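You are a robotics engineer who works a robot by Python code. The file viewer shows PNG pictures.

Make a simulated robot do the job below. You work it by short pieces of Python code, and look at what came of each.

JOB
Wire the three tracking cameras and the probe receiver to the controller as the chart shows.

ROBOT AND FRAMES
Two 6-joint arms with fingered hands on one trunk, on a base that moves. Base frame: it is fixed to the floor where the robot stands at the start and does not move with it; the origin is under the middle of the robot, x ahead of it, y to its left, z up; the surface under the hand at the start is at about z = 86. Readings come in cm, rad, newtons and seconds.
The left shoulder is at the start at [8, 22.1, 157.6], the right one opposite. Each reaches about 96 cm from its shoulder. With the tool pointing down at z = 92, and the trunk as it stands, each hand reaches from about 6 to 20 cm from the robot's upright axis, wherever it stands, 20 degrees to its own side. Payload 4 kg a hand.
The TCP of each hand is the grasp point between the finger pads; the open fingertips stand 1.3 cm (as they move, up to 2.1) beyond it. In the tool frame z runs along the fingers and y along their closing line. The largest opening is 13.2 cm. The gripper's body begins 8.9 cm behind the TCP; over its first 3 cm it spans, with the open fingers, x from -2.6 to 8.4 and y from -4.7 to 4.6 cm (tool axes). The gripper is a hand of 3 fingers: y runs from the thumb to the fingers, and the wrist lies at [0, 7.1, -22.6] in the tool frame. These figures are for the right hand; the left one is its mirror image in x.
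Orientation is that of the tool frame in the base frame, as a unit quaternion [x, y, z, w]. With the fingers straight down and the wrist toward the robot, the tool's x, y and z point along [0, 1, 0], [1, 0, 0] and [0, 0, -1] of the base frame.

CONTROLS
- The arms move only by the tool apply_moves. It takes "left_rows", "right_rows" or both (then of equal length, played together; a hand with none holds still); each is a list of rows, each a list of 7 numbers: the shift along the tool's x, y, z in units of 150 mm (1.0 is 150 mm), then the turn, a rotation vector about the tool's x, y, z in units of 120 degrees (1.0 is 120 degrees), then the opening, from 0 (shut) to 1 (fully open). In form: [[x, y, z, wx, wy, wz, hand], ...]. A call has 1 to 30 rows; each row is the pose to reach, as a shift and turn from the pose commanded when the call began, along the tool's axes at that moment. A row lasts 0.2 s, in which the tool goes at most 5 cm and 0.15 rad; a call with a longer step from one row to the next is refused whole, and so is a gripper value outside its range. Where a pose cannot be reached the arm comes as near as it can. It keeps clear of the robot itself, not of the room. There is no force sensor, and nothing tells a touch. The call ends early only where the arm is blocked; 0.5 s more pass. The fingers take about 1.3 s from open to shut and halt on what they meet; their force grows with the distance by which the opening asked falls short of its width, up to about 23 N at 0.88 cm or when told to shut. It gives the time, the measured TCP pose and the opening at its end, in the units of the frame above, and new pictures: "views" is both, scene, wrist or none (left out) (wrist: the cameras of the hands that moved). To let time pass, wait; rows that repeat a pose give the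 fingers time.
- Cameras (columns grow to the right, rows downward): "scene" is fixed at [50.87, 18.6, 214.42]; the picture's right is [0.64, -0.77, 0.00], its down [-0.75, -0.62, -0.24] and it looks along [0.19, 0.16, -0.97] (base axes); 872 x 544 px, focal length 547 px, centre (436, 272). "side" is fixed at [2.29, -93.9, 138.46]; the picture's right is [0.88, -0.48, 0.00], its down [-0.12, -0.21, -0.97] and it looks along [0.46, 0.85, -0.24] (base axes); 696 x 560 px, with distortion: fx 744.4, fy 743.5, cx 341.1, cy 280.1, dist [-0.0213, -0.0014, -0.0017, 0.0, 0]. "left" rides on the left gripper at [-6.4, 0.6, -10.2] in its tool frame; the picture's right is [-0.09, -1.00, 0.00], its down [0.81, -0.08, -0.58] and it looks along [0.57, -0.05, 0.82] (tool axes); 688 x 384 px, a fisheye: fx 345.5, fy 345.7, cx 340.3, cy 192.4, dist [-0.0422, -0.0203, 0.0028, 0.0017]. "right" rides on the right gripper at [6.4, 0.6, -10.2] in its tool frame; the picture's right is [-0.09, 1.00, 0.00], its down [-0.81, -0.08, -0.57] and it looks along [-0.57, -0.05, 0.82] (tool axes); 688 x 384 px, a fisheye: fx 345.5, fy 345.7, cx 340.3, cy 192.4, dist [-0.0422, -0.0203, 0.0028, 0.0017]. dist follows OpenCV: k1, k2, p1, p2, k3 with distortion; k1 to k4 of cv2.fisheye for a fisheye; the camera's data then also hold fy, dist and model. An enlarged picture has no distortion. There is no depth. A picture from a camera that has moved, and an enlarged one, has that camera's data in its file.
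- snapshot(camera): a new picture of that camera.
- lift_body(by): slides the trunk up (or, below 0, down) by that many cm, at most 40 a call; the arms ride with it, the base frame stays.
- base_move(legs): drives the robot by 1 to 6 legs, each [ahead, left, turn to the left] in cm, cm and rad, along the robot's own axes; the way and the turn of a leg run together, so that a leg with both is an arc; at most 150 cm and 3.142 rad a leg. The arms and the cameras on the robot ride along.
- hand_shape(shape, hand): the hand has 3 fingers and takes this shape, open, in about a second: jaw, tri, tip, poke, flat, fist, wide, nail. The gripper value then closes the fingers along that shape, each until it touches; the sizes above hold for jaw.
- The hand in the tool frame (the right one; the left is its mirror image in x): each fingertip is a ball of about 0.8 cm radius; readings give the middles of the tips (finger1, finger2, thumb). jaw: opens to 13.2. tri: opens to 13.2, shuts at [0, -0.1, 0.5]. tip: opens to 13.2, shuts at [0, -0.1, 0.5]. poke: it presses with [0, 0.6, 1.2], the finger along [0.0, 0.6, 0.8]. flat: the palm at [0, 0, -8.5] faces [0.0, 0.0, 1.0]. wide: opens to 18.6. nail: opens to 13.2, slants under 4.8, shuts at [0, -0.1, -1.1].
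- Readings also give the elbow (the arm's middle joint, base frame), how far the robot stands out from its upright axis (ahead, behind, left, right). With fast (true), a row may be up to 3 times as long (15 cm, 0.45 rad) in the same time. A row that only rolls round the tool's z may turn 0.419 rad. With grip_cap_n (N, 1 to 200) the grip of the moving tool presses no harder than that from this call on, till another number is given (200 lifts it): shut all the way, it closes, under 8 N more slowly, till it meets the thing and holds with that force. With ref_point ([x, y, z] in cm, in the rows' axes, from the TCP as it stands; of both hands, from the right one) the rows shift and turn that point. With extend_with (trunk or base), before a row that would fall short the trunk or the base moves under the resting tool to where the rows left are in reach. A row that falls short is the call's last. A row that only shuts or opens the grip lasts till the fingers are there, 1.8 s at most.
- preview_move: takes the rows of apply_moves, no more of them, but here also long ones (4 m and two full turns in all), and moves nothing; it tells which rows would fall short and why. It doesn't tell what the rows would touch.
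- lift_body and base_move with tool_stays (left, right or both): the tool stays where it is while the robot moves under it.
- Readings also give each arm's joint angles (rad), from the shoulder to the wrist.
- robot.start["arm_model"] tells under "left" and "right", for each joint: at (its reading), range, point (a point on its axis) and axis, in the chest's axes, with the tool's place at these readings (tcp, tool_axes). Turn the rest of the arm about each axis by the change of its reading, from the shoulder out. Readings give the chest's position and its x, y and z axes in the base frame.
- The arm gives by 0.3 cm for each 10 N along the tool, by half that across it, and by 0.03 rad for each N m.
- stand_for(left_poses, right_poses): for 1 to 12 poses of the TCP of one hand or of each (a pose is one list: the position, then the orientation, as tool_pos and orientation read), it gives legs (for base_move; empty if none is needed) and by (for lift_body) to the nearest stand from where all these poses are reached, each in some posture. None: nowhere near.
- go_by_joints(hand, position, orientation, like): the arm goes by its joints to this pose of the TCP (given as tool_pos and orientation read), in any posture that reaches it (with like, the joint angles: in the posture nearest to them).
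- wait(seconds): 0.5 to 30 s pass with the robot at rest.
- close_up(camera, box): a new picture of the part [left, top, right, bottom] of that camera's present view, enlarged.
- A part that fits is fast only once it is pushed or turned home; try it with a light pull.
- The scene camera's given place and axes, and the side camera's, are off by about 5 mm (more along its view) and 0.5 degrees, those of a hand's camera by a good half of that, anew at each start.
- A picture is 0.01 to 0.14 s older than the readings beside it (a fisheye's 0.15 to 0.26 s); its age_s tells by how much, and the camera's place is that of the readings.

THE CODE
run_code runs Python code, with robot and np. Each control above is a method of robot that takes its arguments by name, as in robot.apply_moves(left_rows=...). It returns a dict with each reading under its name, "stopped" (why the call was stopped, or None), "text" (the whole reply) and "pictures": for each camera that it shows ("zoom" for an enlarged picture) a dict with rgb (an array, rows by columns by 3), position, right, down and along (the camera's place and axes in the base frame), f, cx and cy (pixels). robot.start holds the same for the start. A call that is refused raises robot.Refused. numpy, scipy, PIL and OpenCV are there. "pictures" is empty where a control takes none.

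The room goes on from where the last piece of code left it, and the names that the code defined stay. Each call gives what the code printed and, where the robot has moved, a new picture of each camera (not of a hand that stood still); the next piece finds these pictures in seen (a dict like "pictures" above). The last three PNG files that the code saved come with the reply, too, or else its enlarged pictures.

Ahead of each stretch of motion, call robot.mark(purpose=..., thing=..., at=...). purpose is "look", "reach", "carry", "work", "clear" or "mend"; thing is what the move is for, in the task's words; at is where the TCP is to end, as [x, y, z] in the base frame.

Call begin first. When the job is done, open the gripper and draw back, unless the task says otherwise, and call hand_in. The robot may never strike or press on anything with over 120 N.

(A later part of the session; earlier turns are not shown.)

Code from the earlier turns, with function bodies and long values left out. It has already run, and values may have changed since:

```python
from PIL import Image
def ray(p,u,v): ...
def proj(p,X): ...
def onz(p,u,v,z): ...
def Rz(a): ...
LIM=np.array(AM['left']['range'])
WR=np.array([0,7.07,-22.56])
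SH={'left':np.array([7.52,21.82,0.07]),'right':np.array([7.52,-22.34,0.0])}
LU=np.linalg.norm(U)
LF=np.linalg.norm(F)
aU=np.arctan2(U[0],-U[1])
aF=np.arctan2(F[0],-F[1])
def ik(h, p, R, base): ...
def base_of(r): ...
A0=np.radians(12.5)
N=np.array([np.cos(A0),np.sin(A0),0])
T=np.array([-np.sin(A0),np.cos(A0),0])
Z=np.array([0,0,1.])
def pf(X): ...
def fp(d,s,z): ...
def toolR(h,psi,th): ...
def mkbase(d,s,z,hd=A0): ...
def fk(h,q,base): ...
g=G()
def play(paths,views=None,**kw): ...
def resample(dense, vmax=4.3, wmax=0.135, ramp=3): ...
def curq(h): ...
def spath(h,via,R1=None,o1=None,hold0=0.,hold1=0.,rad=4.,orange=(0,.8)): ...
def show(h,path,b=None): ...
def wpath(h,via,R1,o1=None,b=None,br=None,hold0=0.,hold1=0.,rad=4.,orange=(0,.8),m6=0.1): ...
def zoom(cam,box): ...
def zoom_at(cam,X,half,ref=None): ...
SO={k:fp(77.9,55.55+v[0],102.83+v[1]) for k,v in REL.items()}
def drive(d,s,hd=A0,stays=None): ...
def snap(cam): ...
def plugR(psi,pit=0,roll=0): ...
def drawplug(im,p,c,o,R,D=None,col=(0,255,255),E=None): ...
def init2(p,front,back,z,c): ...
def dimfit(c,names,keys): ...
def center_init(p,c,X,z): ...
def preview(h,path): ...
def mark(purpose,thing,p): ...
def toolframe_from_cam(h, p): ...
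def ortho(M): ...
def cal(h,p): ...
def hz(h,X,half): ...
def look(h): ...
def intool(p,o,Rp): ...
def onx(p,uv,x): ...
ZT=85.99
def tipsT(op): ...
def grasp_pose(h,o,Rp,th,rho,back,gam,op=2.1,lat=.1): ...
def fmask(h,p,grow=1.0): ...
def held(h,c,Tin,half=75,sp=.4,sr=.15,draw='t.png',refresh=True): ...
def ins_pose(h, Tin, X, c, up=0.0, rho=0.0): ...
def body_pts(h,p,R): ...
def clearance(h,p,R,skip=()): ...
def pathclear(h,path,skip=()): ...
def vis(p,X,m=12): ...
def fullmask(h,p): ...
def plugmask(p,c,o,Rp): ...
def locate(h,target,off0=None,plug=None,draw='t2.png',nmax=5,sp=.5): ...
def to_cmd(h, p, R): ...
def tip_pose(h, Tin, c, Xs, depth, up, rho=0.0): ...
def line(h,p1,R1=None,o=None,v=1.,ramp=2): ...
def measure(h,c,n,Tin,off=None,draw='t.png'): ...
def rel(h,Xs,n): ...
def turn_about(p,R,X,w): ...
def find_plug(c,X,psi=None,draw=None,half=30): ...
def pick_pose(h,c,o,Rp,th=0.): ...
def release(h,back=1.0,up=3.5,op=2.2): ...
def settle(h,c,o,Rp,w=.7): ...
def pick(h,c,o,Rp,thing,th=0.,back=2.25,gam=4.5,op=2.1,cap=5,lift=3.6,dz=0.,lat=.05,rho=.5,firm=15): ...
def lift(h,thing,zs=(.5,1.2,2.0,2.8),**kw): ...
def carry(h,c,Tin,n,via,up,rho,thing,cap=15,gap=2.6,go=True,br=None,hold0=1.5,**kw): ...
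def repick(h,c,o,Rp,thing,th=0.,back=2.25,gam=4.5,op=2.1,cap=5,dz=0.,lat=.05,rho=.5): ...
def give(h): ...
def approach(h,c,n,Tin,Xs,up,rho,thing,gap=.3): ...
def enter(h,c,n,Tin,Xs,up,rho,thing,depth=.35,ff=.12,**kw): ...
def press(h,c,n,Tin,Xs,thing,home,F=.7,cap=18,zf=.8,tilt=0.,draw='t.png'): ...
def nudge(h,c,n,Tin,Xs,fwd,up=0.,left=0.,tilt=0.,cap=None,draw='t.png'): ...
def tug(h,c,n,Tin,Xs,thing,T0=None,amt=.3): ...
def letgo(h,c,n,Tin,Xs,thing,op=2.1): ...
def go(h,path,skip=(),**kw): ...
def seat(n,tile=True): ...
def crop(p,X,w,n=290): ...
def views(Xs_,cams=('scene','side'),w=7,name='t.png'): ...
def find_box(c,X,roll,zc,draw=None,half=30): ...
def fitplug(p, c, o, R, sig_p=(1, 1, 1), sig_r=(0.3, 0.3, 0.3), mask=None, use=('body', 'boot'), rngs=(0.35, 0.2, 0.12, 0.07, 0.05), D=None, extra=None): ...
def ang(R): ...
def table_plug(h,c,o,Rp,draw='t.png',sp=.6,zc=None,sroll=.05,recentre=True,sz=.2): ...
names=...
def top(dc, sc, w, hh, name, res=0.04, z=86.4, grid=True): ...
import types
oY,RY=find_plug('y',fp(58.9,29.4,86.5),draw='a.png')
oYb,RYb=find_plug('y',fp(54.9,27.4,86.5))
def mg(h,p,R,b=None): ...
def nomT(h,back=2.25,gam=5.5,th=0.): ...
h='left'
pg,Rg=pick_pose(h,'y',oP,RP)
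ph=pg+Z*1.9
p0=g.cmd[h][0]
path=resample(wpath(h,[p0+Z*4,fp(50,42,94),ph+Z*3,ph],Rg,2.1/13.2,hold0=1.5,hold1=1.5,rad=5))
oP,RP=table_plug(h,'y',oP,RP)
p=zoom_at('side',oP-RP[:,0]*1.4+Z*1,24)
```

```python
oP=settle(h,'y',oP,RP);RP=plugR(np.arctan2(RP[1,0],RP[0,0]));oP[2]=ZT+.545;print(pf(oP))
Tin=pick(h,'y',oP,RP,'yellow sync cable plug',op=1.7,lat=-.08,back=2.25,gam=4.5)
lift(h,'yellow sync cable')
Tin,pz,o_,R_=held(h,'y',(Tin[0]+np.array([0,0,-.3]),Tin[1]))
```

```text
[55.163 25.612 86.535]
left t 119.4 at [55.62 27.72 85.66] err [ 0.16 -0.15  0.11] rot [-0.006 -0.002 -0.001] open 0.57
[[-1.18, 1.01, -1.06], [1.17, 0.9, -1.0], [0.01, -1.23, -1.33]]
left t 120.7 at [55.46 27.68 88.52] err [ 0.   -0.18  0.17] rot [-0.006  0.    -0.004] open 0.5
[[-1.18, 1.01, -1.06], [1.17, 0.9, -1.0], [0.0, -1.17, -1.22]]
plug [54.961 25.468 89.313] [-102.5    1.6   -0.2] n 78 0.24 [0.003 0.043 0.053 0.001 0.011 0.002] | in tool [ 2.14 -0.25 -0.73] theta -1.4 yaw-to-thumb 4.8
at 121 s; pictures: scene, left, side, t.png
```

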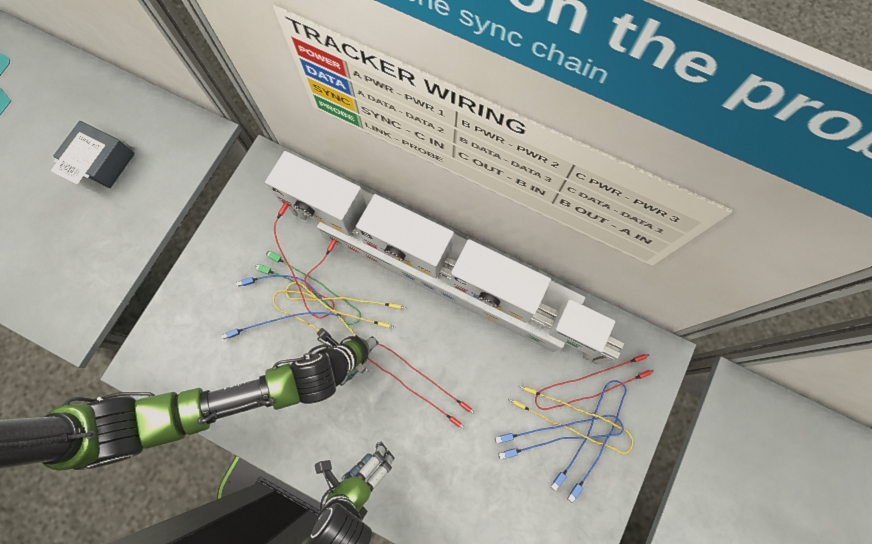

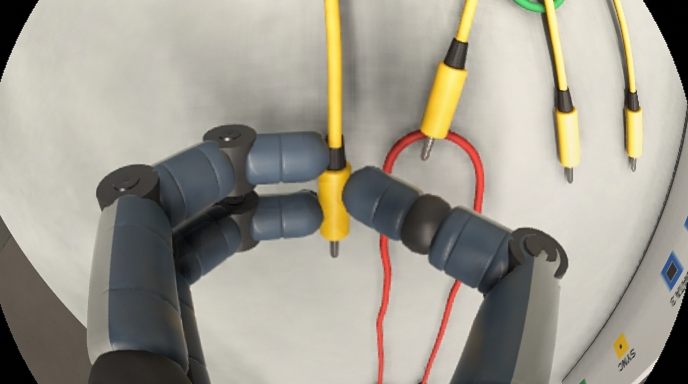

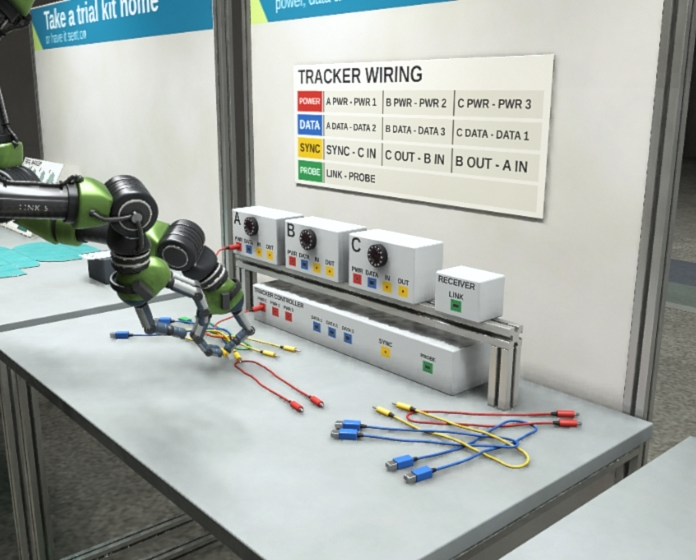

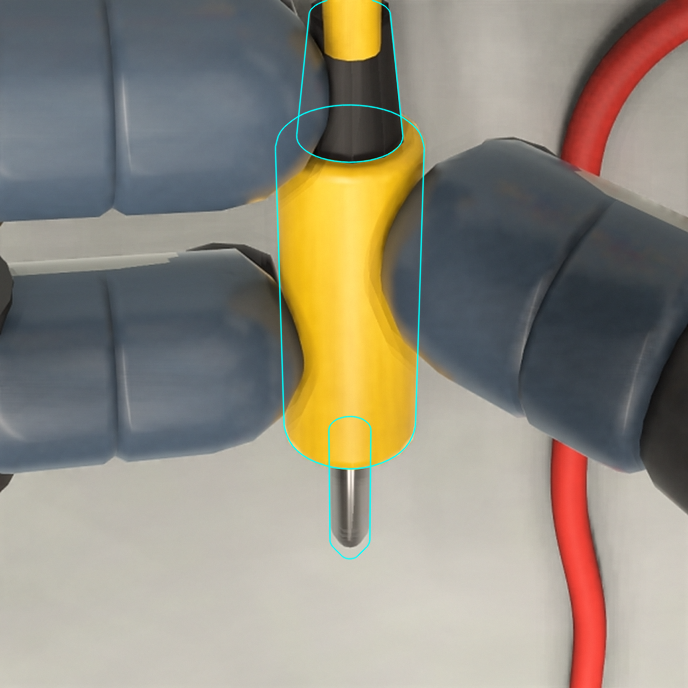

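```python
p0,R0=g.cmd['left'];R1=Rz(np.radians(-3))@R0
pl_=resample(spath('left',[fp(51,23,88.8),fp(48,14,88.8)],R1,rad=5),vmax=1.8)
pr0,Rr0=g.cmd['right'];print(pf(pr0),g.op['right'],pf(Rr0.T[2]))
pr_=resample(spath('right',[pr0+fp(-2,-17,2)]),vmax=2.6)
show('left',pl_);show('right',pr_)
mark('carry','yellow sync cable: draw it out of the pile',pl_[-1][0])
play({'left':pl_,'right':pr_},grip_cap_n=15)
Tin,pz,o_,R_=held(h,'y',Tin,draw=None)
top(58,42,56,34,'a.png',res=.05)
```

```text
[ 40.929  13.624 101.25 ] 0.19999999999999996 [ 0.668 -0.051 -0.742]
left 11 rows; min margin 0.59 jump 0.05 q end [-1.14  0.19  0.    1.18 -0.6  -0.94 -2.09] tilt max 0 zmin 88.4
right 9 rows; min margin 0.09 jump 0.28 q end [ 1.27 -0.54  0.    2.24  0.18 -1.92 -0.84] tilt max 42 zmin 101.3
left t 122.1 at [54.34 26.34 88.37] err [ 6.34 12.34 -0.43] rot [-0.006  0.001  0.049] open 0.38
right t 122.1 at [ 40.96  12.97 101.27] err [ 2.03 16.35 -1.98] rot [-0.002  0.001 -0.001] open 2.68
STOPPED off
time_s: 122.1
left_tool_pos: [47.35, 37.48, 88.37]
left_orientation: [-0.676, 0.737, 0.001, -0.004]
left_opening: 0.38
left_shape: nail
left_fingertips: [[-1.17, 0.89, -1.1], [1.17, 0.88, -1.04], [-0.03, -0.99, -1.26]]
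left_joint angles: [-0.85, 0.01, 0.0, 1.405, -0.457, -0.855, -2.381]
left_elbow: [13.52, 58.11, 120.52]
right_tool_pos: [37.18, 21.53, 101.27]
right_orientation: [0.747, 0.559, 0.314, 0.173]
right_opening: 2.68
right_shape: tip
right_fingertips: [[1.22, 2.08, 0.5], [-1.13, 2.23, 0.58], [0.01, -2.2, 0.38]]
right_joint angles: [0.225, -0.853, 0.0, 2.307, 0.281, -1.421, 0.129]
right_elbow: [-6.31, 17.82, 130.22]
right hand out of reach, approached as far as the arm can: row 2 (row 2: the arm would meet the robot's body; short by 1.8 cm and 0.0 rad)
left joints allow a turn about the tool's z of: [0.349, -5.585]
right joints allow a turn about the tool's z of: [0.0, -2.618]
trunk travel left (down, up): [-82.9, 1.1]
robot x, y, heading: [7.39, 37.08, 0.208]
stands out: [46.4, 29.0, 32.1, 30.7]
chest position: [7.21, 37.28, 157.77]
chest axes: [[0.9781, 0.2082, -0.0005], [-0.2082, 0.9781, 0.0003], [0.0005, -0.0002, 1.0]]
Traceback (most recent call last):
  File "code90", line 7, in <module>
    play({'left':pl_,'right':pr_},grip_cap_n=15)
    ~~~~^^^^^^^^^^^^^^^^^^^^^^^^^^^^^^^^^^^^^^^^
  File "code15", line 38, in play
    raise RuntimeError('stopped')
RuntimeError: stopped
at 122 s; pictures: scene, right, left, side
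```

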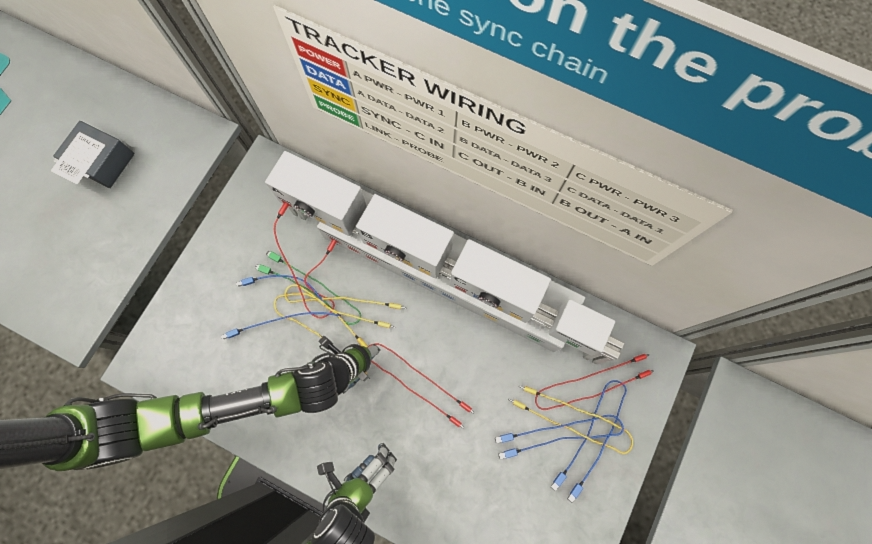

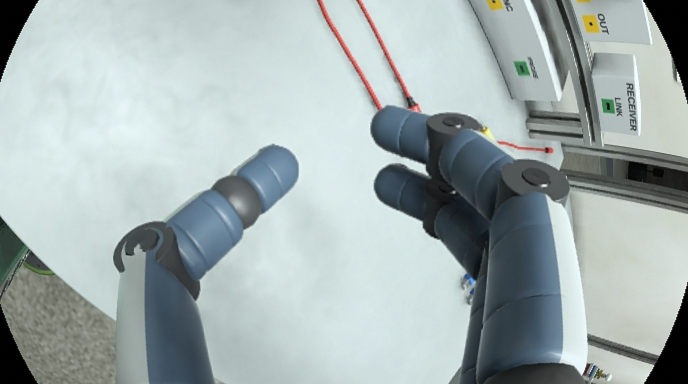

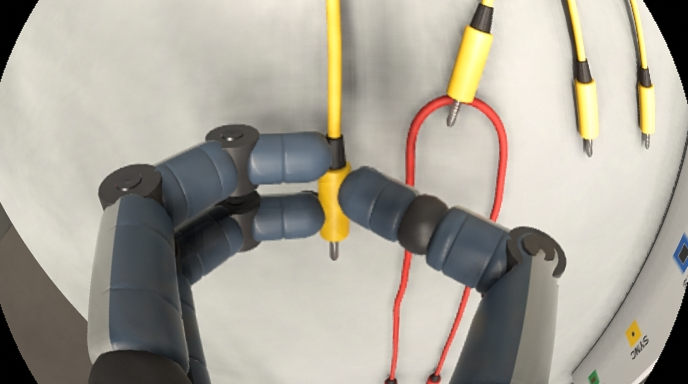

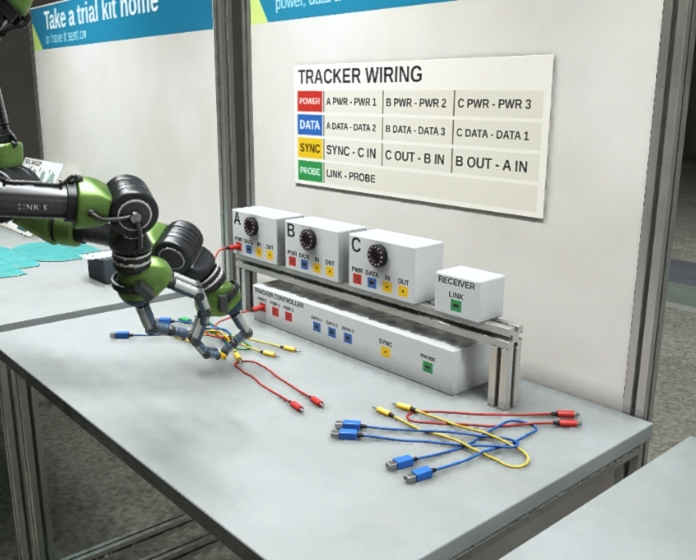

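```python
p0,R0=g.cmd['left'];R1=toolR('left',A0+np.radians(-111),0)
pl_=resample(spath('left',[fp(49,23.5,88.8)],R1),vmax=1.8,ramp=2)
mark('carry','yellow sync cable: draw it out of the pile',fp(49,2,88.8))
play({'left':pl_},grip_cap_n=15)
drive(15.2,13)
Tin,pz,o_,R_=held(h,'y',Tin,draw=None)
top(58,40,60,34,'a.png',res=.05)
```

```text
left t 123.7 at [48.91 23.55 88.76] err [-0.09  0.05 -0.04] rot [ 0.006  0.001 -0.002] open 0.38
base [ 14.93  13.34 157.69] 12.38 None t 126.0 L [49.08  1.88 88.79] R [ 41.04  -8.55 101.33]
plug [48.37   0.084 89.505] [-106.     4.1    0.2] n 71 0.2 [0.004 0.043 0.053 0.001 0.012 0.002] | in tool [ 2.17 -0.24 -0.79] theta -4.3 yaw-to-thumb 4.8
at 127 s; pictures: scene, right, left, side, a.png
```

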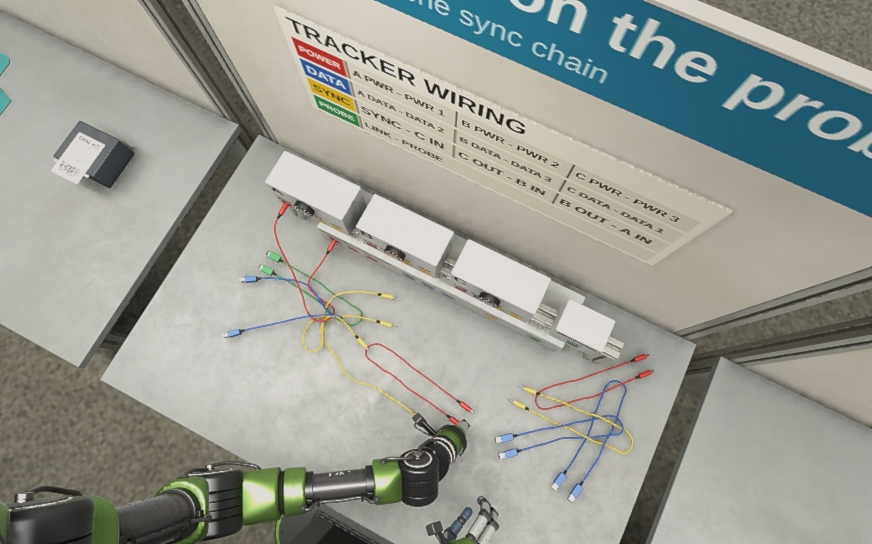

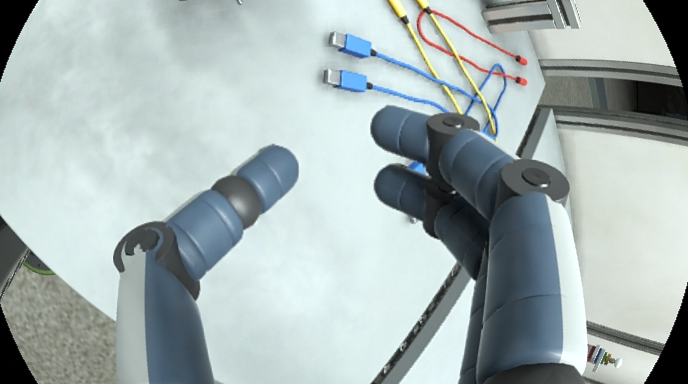

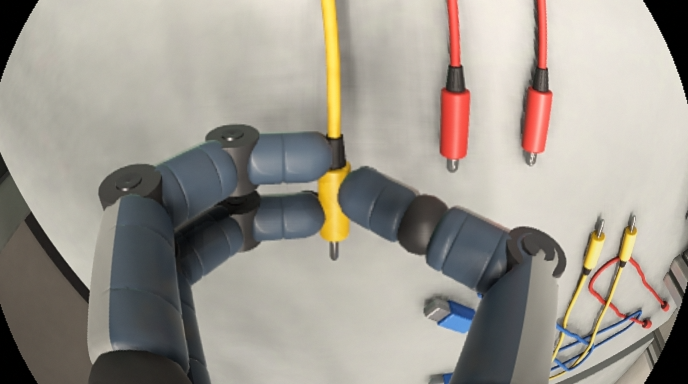

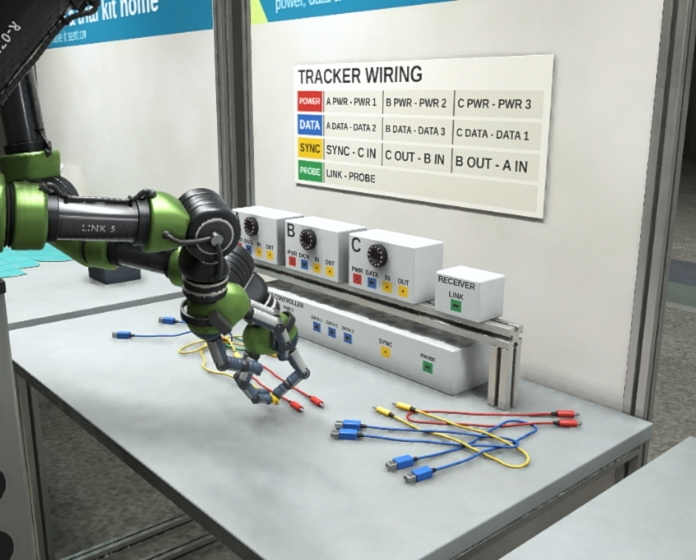

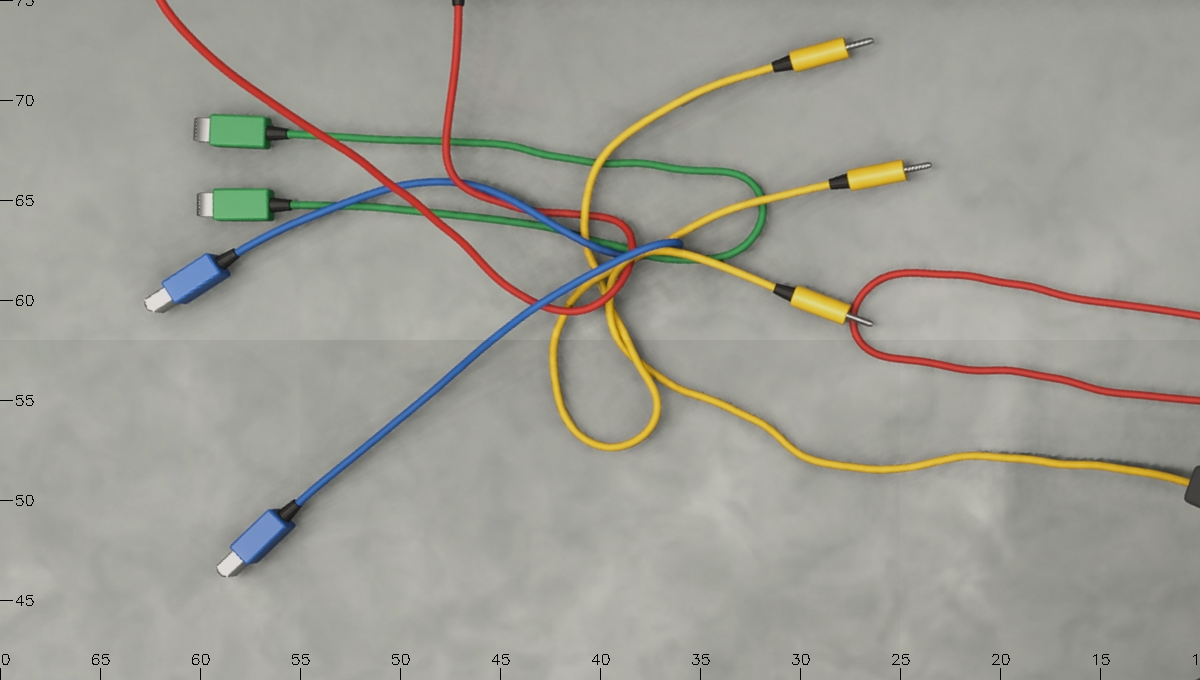

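```python
p0,R0=g.cmd['left'];R1=toolR('left',A0+np.radians(-111),np.radians(7))
mark('carry','yellow sync cable: draw it out of the pile',fp(48,-18,88.4))
play({'left':resample(spath('left',[fp(48.5,0.5,88.3)],R1),vmax=1.2,wmax=.06,ramp=2)})
drive(15.2,-4)
Tin,pz,o_,R_=held(h,'y',Tin,draw=None)
top(58,40,60,34,'a.png',res=.05)
```

```text
left t 128.0 at [48.47  0.77 88.32] err [-0.03  0.27  0.02] rot [-0.    -0.001 -0.005] open 0.38
base [ 14.85  -3.92 157.61] 12.26 None t 130.2 L [ 48.69 -16.88  88.31] R [ 41.25 -25.9  101.25]
plug [ 48.225 -18.556  89.374] [-106.6   11.6   -0.3] n 71 0.21 [0.005 0.048 0.047 0.001 0.013 0.002] | in tool [ 2.15 -0.26 -0.77] theta -4.5 yaw-to-thumb 4.6
at 131 s; pictures: scene, right, left, side, a.png
```

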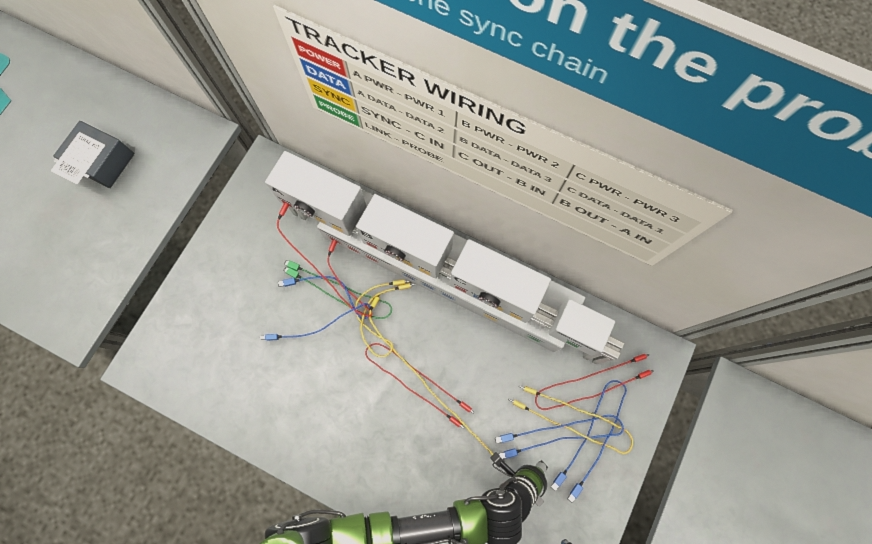

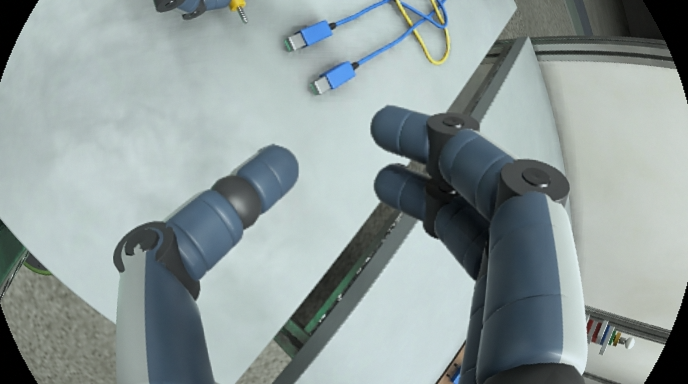

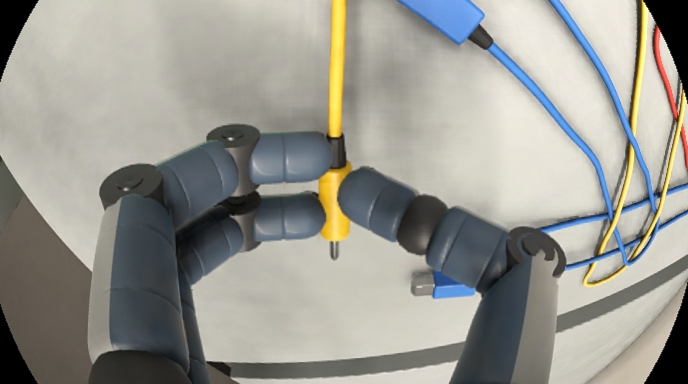

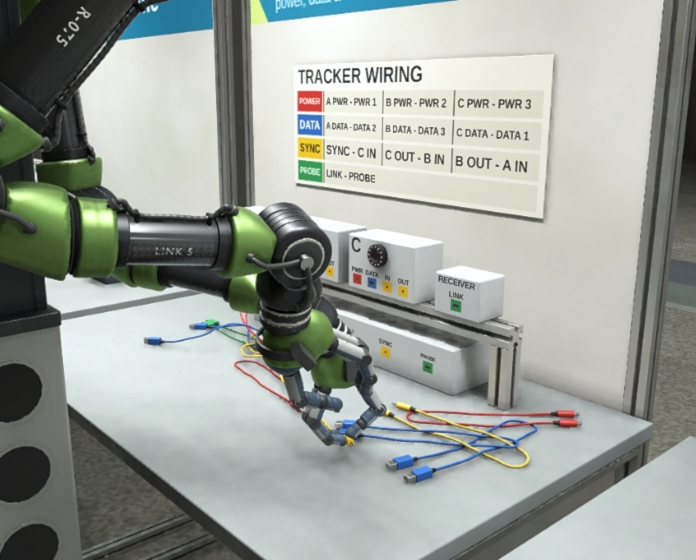

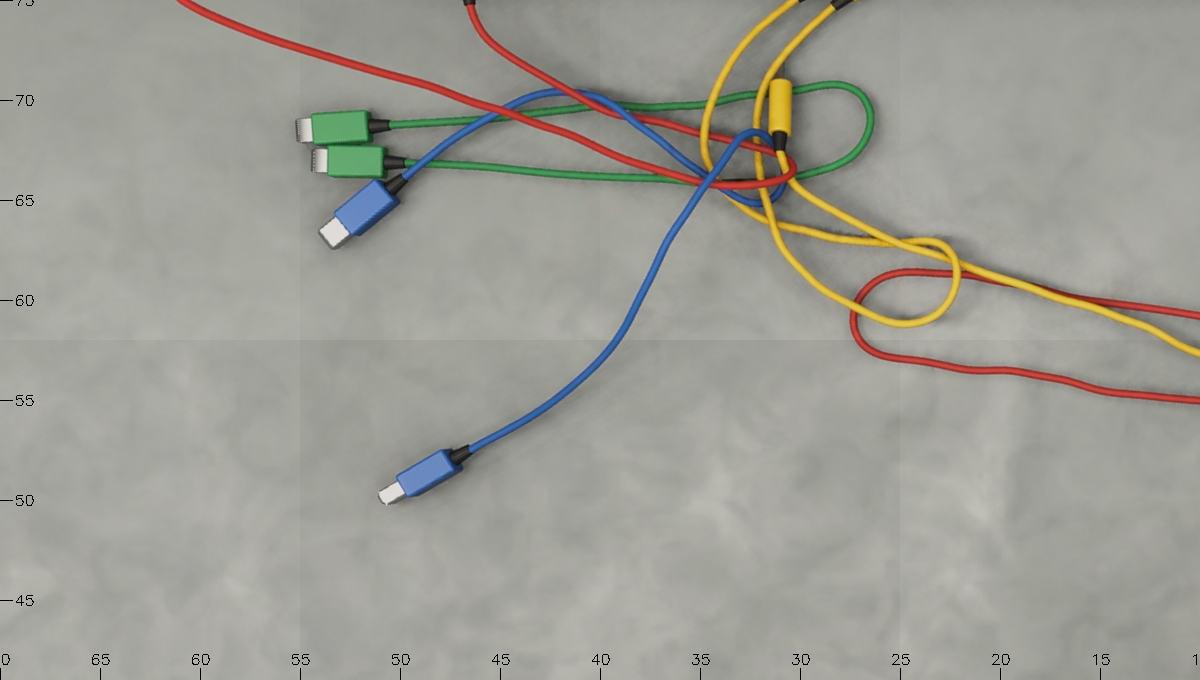

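```python
top(68,29,24,20,'a.png',res=.022)
print(seat('PWR1').shape) if False else None
p=zoom_at('scene',SO['PWR1']-N*2+T*4+Z*6,50);Image.fromarray(p['rgb']).save('b.png')
p=look('left');X=fp(66,30,88);print(proj(p,X))
```

```text
[ 424.09 -709.03]
at 131 s; pictures: a.png, b.png
```

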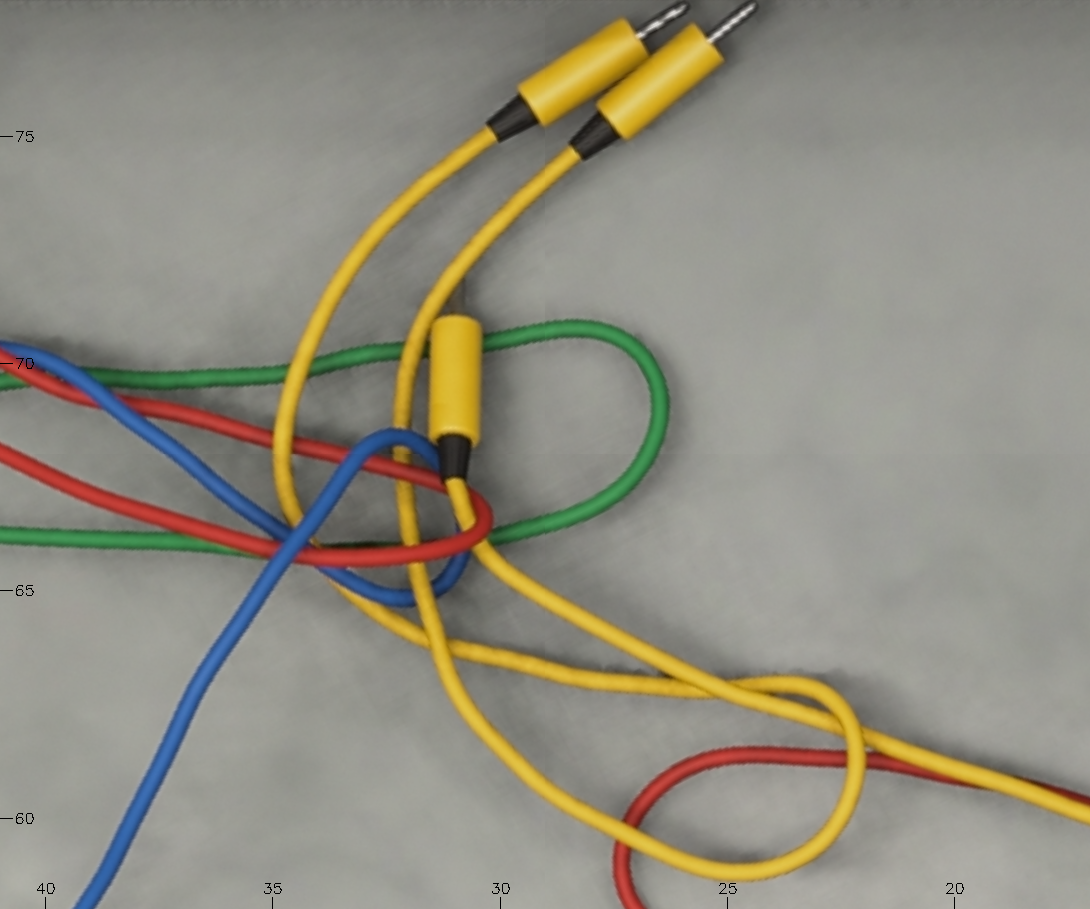

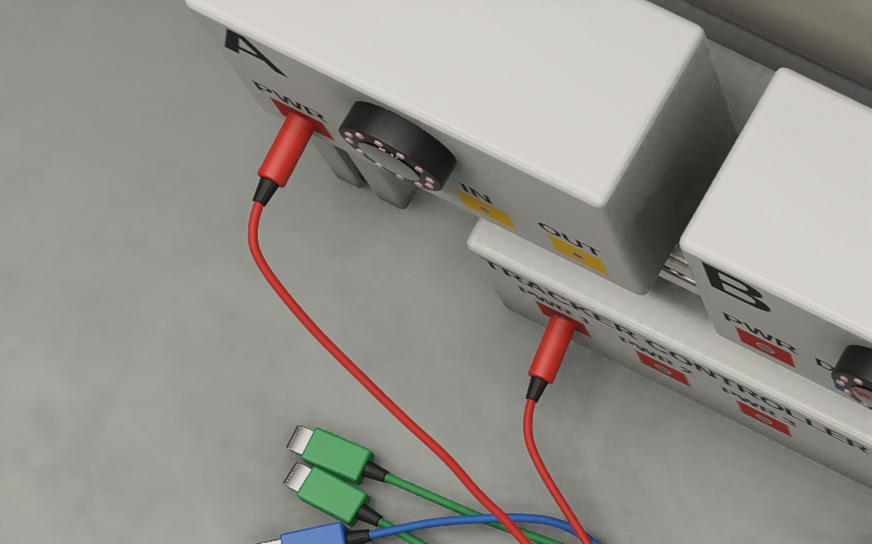

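```python
mark('carry','yellow sync cable: draw it out of the pile',fp(39,-17.5,88.4))
drive(5.5,-4.5)
Tin,pz,o_,R_=held(h,'y',Tin,draw=None)
top(64,36,44,28,'a.png',res=.035)
```

```text
base [  5.83  -4.5  157.7 ] 12.78 None t 132.7 L [ 39.44 -17.35  88.3 ] R [ 32.05 -26.26 101.28]
plug [ 38.861 -19.275  89.296] [-106.6   14.2   -0.2] n 78 0.22 [0.005 0.046 0.044 0.001 0.013 0.003] | in tool [ 2.17 -0.26 -0.78] theta -7.2 yaw-to-thumb 4.3
at 133 s; pictures: scene, right, left, side, a.png
```

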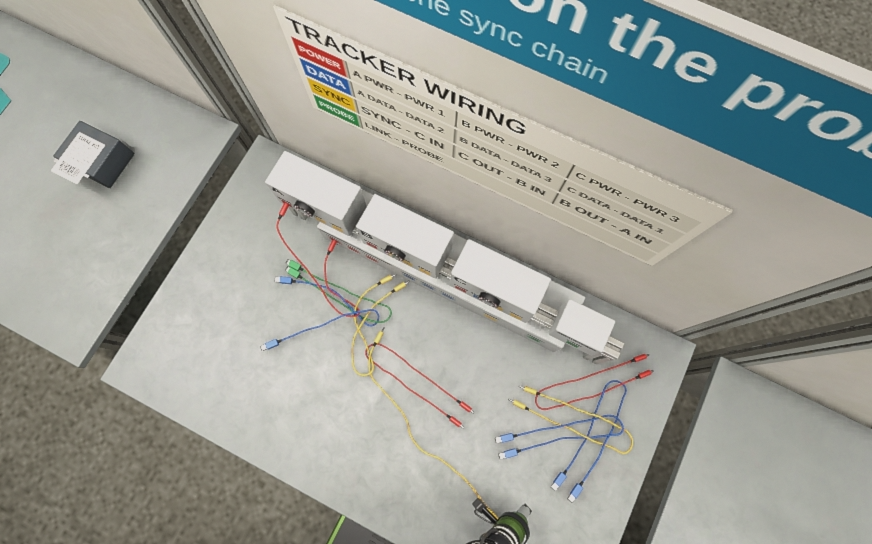

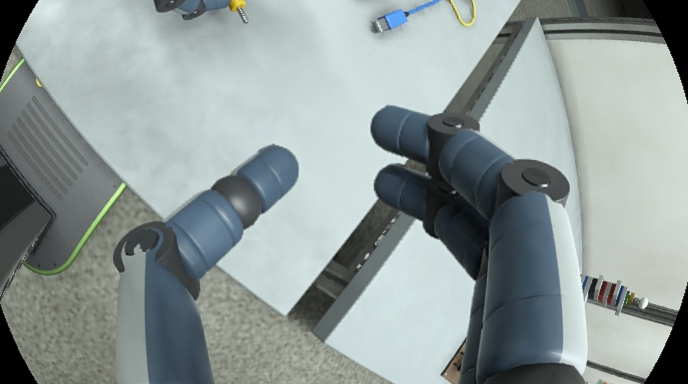

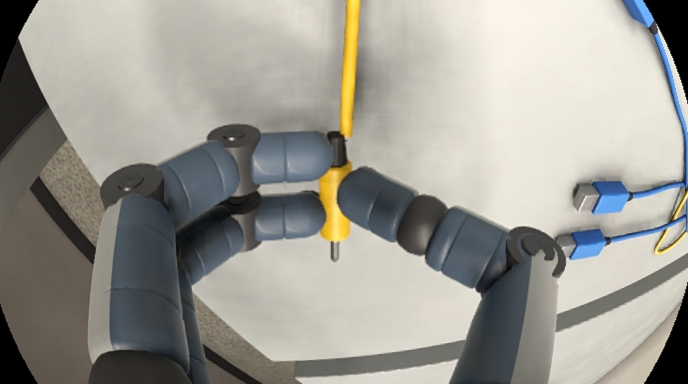

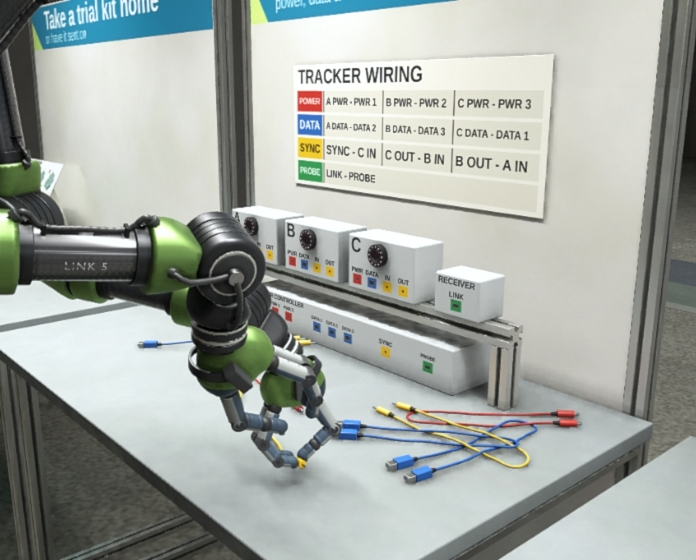

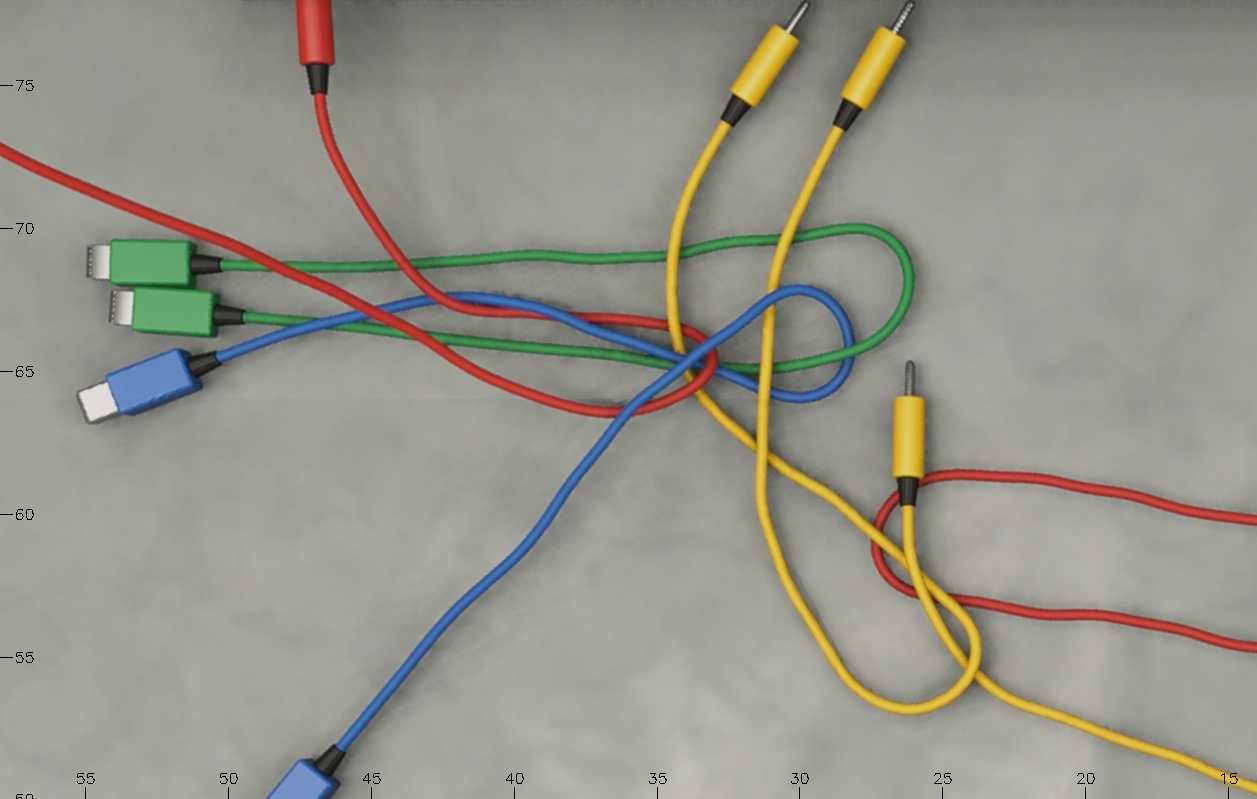

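```python
look('left');t,R=g.last['left']['_tool']
p=hz('left',t+R@np.array([-1.5,0,-.7]),70);Image.fromarray(p['rgb']).save('a.png')
p=zoom_at('side',t+Z*1,26);Image.fromarray(p['rgb']).save('b.png')
top(50,10,70,34,'c.png',res=.055)
```

```text
at 133 s; pictures: a.png, b.png, c.png
```

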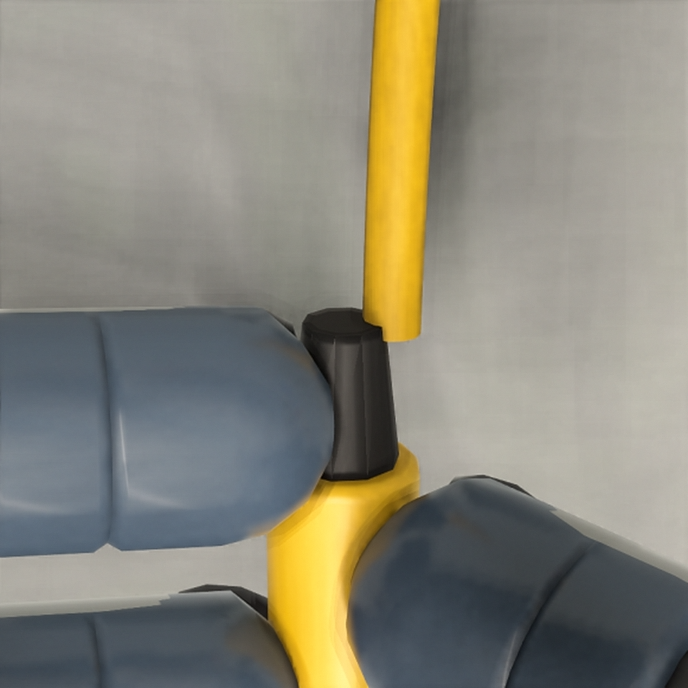

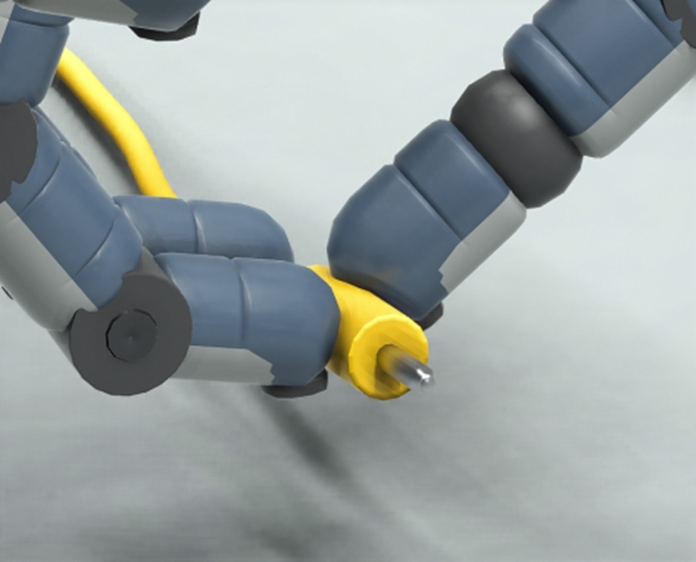

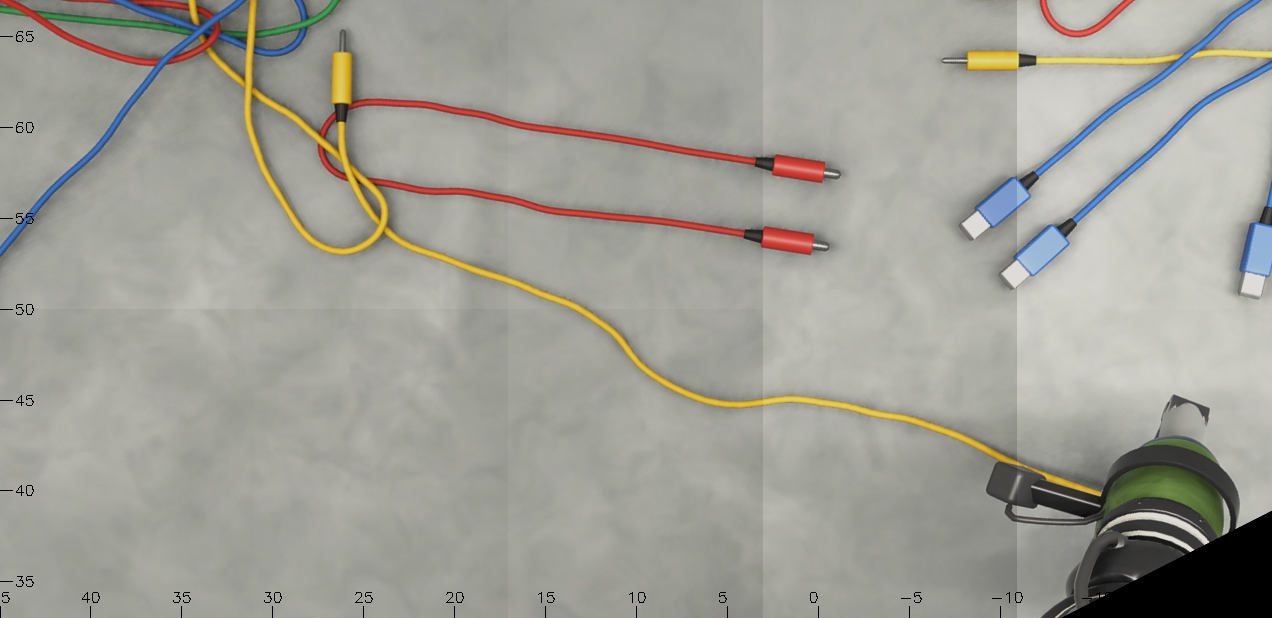

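```python
print(LIM.round(2),LU,LF,aU,aF,SH,WR)
def armpts(h,q,b):
    p,R=fk(h,q,b);X,r_=body_pts(h,p,R);w=p+R@WR
    B=Rz(b[2]);c=np.array([b[0],b[1],b[3]])+B@np.array([0.68,-0.1,0]);s=c+B@SH[h];sg=1 if h=='left' else -1
    az=sg*q[0];a=q[1]+aU;e=s+B@(LU*np.array([np.sin(a)*np.cos(az),np.sin(a)*np.sin(az),-np.cos(a)]))
    F=[e+(w-e)*t for t in np.linspace(0,1,10)]+[s+(e-s)*t for t in np.linspace(0,1,8)]
    return np.vstack([X,F]),np.r_[r_,np.linspace(6,4.5,10),np.full(8,6.)],B.T@(e-np.array([b[0],b[1],0]))
def selfclear(ql,qr,b):
    A,ra,_=armpts('left',ql,b);B_,rb,_=armpts('right',qr,b)
    return (np.linalg.norm(A[:,None]-B_[None],axis=2)-ra[:,None]-rb[None]).min()
b=base_of(g.r);ql,qr=curq('left'),curq('right');print(ql,qr,selfclear(ql,qr,b),armpts('right',qr,b)[2],g.r['right_elbow'],b)
for q in([.9,.1,0,1.7,0,-1.2,0],[1.0,-.05,0,1.8,0.2,-1.3,0.1],[.8,-.1,0,1.9,0.2,-1.3,0.1]):
    q=np.array(q,float);p,R=fk('right',q,b);print(pf(p),pf(R[:,2]),armpts('right',q,b)[2].round(1))
```

```text
[[-1.87  1.87]
 [-1.15  2.16]
 [ 0.    0.  ]
 [ 0.03  2.57]
 [-2.86  2.86]
 [-2.01  2.01]
 [-3.    3.  ]] 37.693344240064455 34.408432106098644 0.10391877869129129 -0.10744778357680636 {'left': array([ 7.52, 21.82,  0.07]), 'right': array([  7.52, -22.34,   0.  ])} [  0.     7.07 -22.56]
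[-0.979 -0.04   0.     1.449 -0.419 -0.799 -2.288] [ 0.218 -0.855  0.     2.307  0.281 -1.417  0.136] 3.3603033932422006 [-16.914 -16.877 130.148] [-6.85, -23.23, 130.25] (6.67, -3.13, 0.223, 157.7)
[ 52.687 -74.993 112.12 ] [ 0.603 -0.752 -0.267] [ 12.9 -28.4 120.8]
[ 45.876 -70.657 107.027] [ 0.537 -0.737 -0.411] [  9.3 -24.1 120.1]
[ 53.028 -62.554 109.585] [ 0.686 -0.629 -0.365] [  8.3 -22.5 120. ]
at 133 s; pictures: none, as the robot has not moved
```

```python
pr=snap('right')
for uv in[(455,372),(615,292),(650,302),(585,288),(315,335),(528,38),(288,315)]:
    print(uv,pf(onz(pr,*uv,86)).round(0),pf(ray(pr,*uv)).round(2))
Image.fromarray(zoom('right',[400,230,688,384])['rgb']).save('a.png')
def qpath(qs,n=60):
    qs=np.array(qs,float);t=np.linspace(0,1,n)[:,None]
    if len(qs)==2: return qs[0]+(qs[1]-qs[0])*t
    return (1-t)**2*qs[0]+2*t*(1-t)*qs[1]+t**2*qs[2]
qg=np.array([.85,-.1,0,1.85,0.2,-1.0,0.1]);res=[]
rng=np.random.default_rng(0)
for i in range(400):
    qm=(qr+qg)/2+rng.normal(size=7)*np.array([.25,.3,0,.2,.5,.3,.3]);Q=qpath([qr,qm,qg],25)
    if (Q<LIM[:,0]-1e-6).any() or (Q>LIM[:,1]+1e-6).any(): continue
    sc=min(selfclear(ql,q,b) for q in Q);el=min(-armpts('right',q,b)[2][1] for q in Q)
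    res.append((min(sc-3,(el-16.8)*3)-.3*np.linalg.norm(qm-(qr+qg)/2),sc,el,qm))
res.sort(key=lambda x:-x[0]);print([(round(r[1],1),round(r[2],1),r[3].round(2)) for r in res[:3]]);qm=res[0][3]
print([pf(fk('right',q,b)[0]).round(0) for q in qpath([qr,qm,qg],8)])
```

```text
Traceback (most recent call last):
  File "code97", line 3, in <module>
    print(uv,pf(onz(pr,*uv,86)).round(0),pf(ray(pr,*uv)).round(2))
                                         ~~^^^^^^^^^^^^^
  File "code9", line 38, in pf
    def pf(X): X=np.array(X,float);return np.array([X@N,X@T,X[2]])
                                                            ~^^^
IndexError: index 2 is out of bounds for axis 0 with size 2
at 133 s; pictures: none, as the robot has not moved
```

```python
for uv in[(455,372),(615,292),(650,302),(585,288),(315,335),(528,38),(288,315)]:
    print(uv,pf(onz(pr,*uv,86)).round(0))
Image.fromarray(zoom('right',[400,230,688,384])['rgb']).save('a.png')
def qpath(qs,n=60):
    qs=np.array(qs,float);t=np.linspace(0,1,n)[:,None]
    if len(qs)==2: return qs[0]+(qs[1]-qs[0])*t
    return (1-t)**2*qs[0]+2*t*(1-t)*qs[1]+t**2*qs[2]
qg=np.array([.85,-.1,0,1.85,0.2,-1.0,0.1]);res=[]
rng=np.random.default_rng(0)
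for i in range(400):
    qm=(qr+qg)/2+rng.normal(size=7)*np.array([.25,.3,0,.2,.5,.3,.3]);Q=qpath([qr,qm,qg],25)
    if (Q<LIM[:,0]-1e-6).any() or (Q>LIM[:,1]+1e-6).any(): continue
    sc=min(selfclear(ql,q,b) for q in Q);el=min(-armpts('right',q,b)[2][1] for q in Q)
    res.append((min(sc-3,(el-16.8)*3)-.3*np.linalg.norm(qm-(qr+qg)/2),sc,el,qm))
res.sort(key=lambda x:-x[0]);print([(round(r[1],1),round(r[2],1),r[3].round(2)) for r in res[:3]]);qm=res[0][3]
print([pf(fk('right',q,b)[0]).round(0) for q in qpath([qr,qm,qg],8)])
```

```text
(455, 372) [ 33. -80.  86.]
(615, 292) [ 282. -532.   86.]
(650, 302) [-103.  243.   86.]
(585, 288) [ 103. -177.   86.]
(315, 335) [ 26. -45.  86.]
(528, 38) [ 85. -47.  86.]
(288, 315) [ 26. -41.  86.]
[(np.float64(3.4), np.float64(16.9), array([ 0.22, -0.52,  0.  ,  2.06, -0.16, -1.47,  0.25])), (np.float64(3.3), np.float64(16.9), array([ 0.3 , -0.32,  0.  ,  2.09, -0.21, -0.97,  0.33])), (np.float64(3.3), np.float64(16.9), array([ 0.24, -0.39,  0.  ,  2.06, -0.27, -1.02,  0.06]))]
[array([ 32., -26., 101.]), array([ 35., -30., 100.]), array([ 39., -33.,  99.]), array([ 43., -37.,  99.]), array([ 47., -43., 101.]), array([ 51., -49., 103.]), array([ 53., -57., 107.]), array([ 53., -68., 113.])]
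at 133 s; pictures: a.png
```

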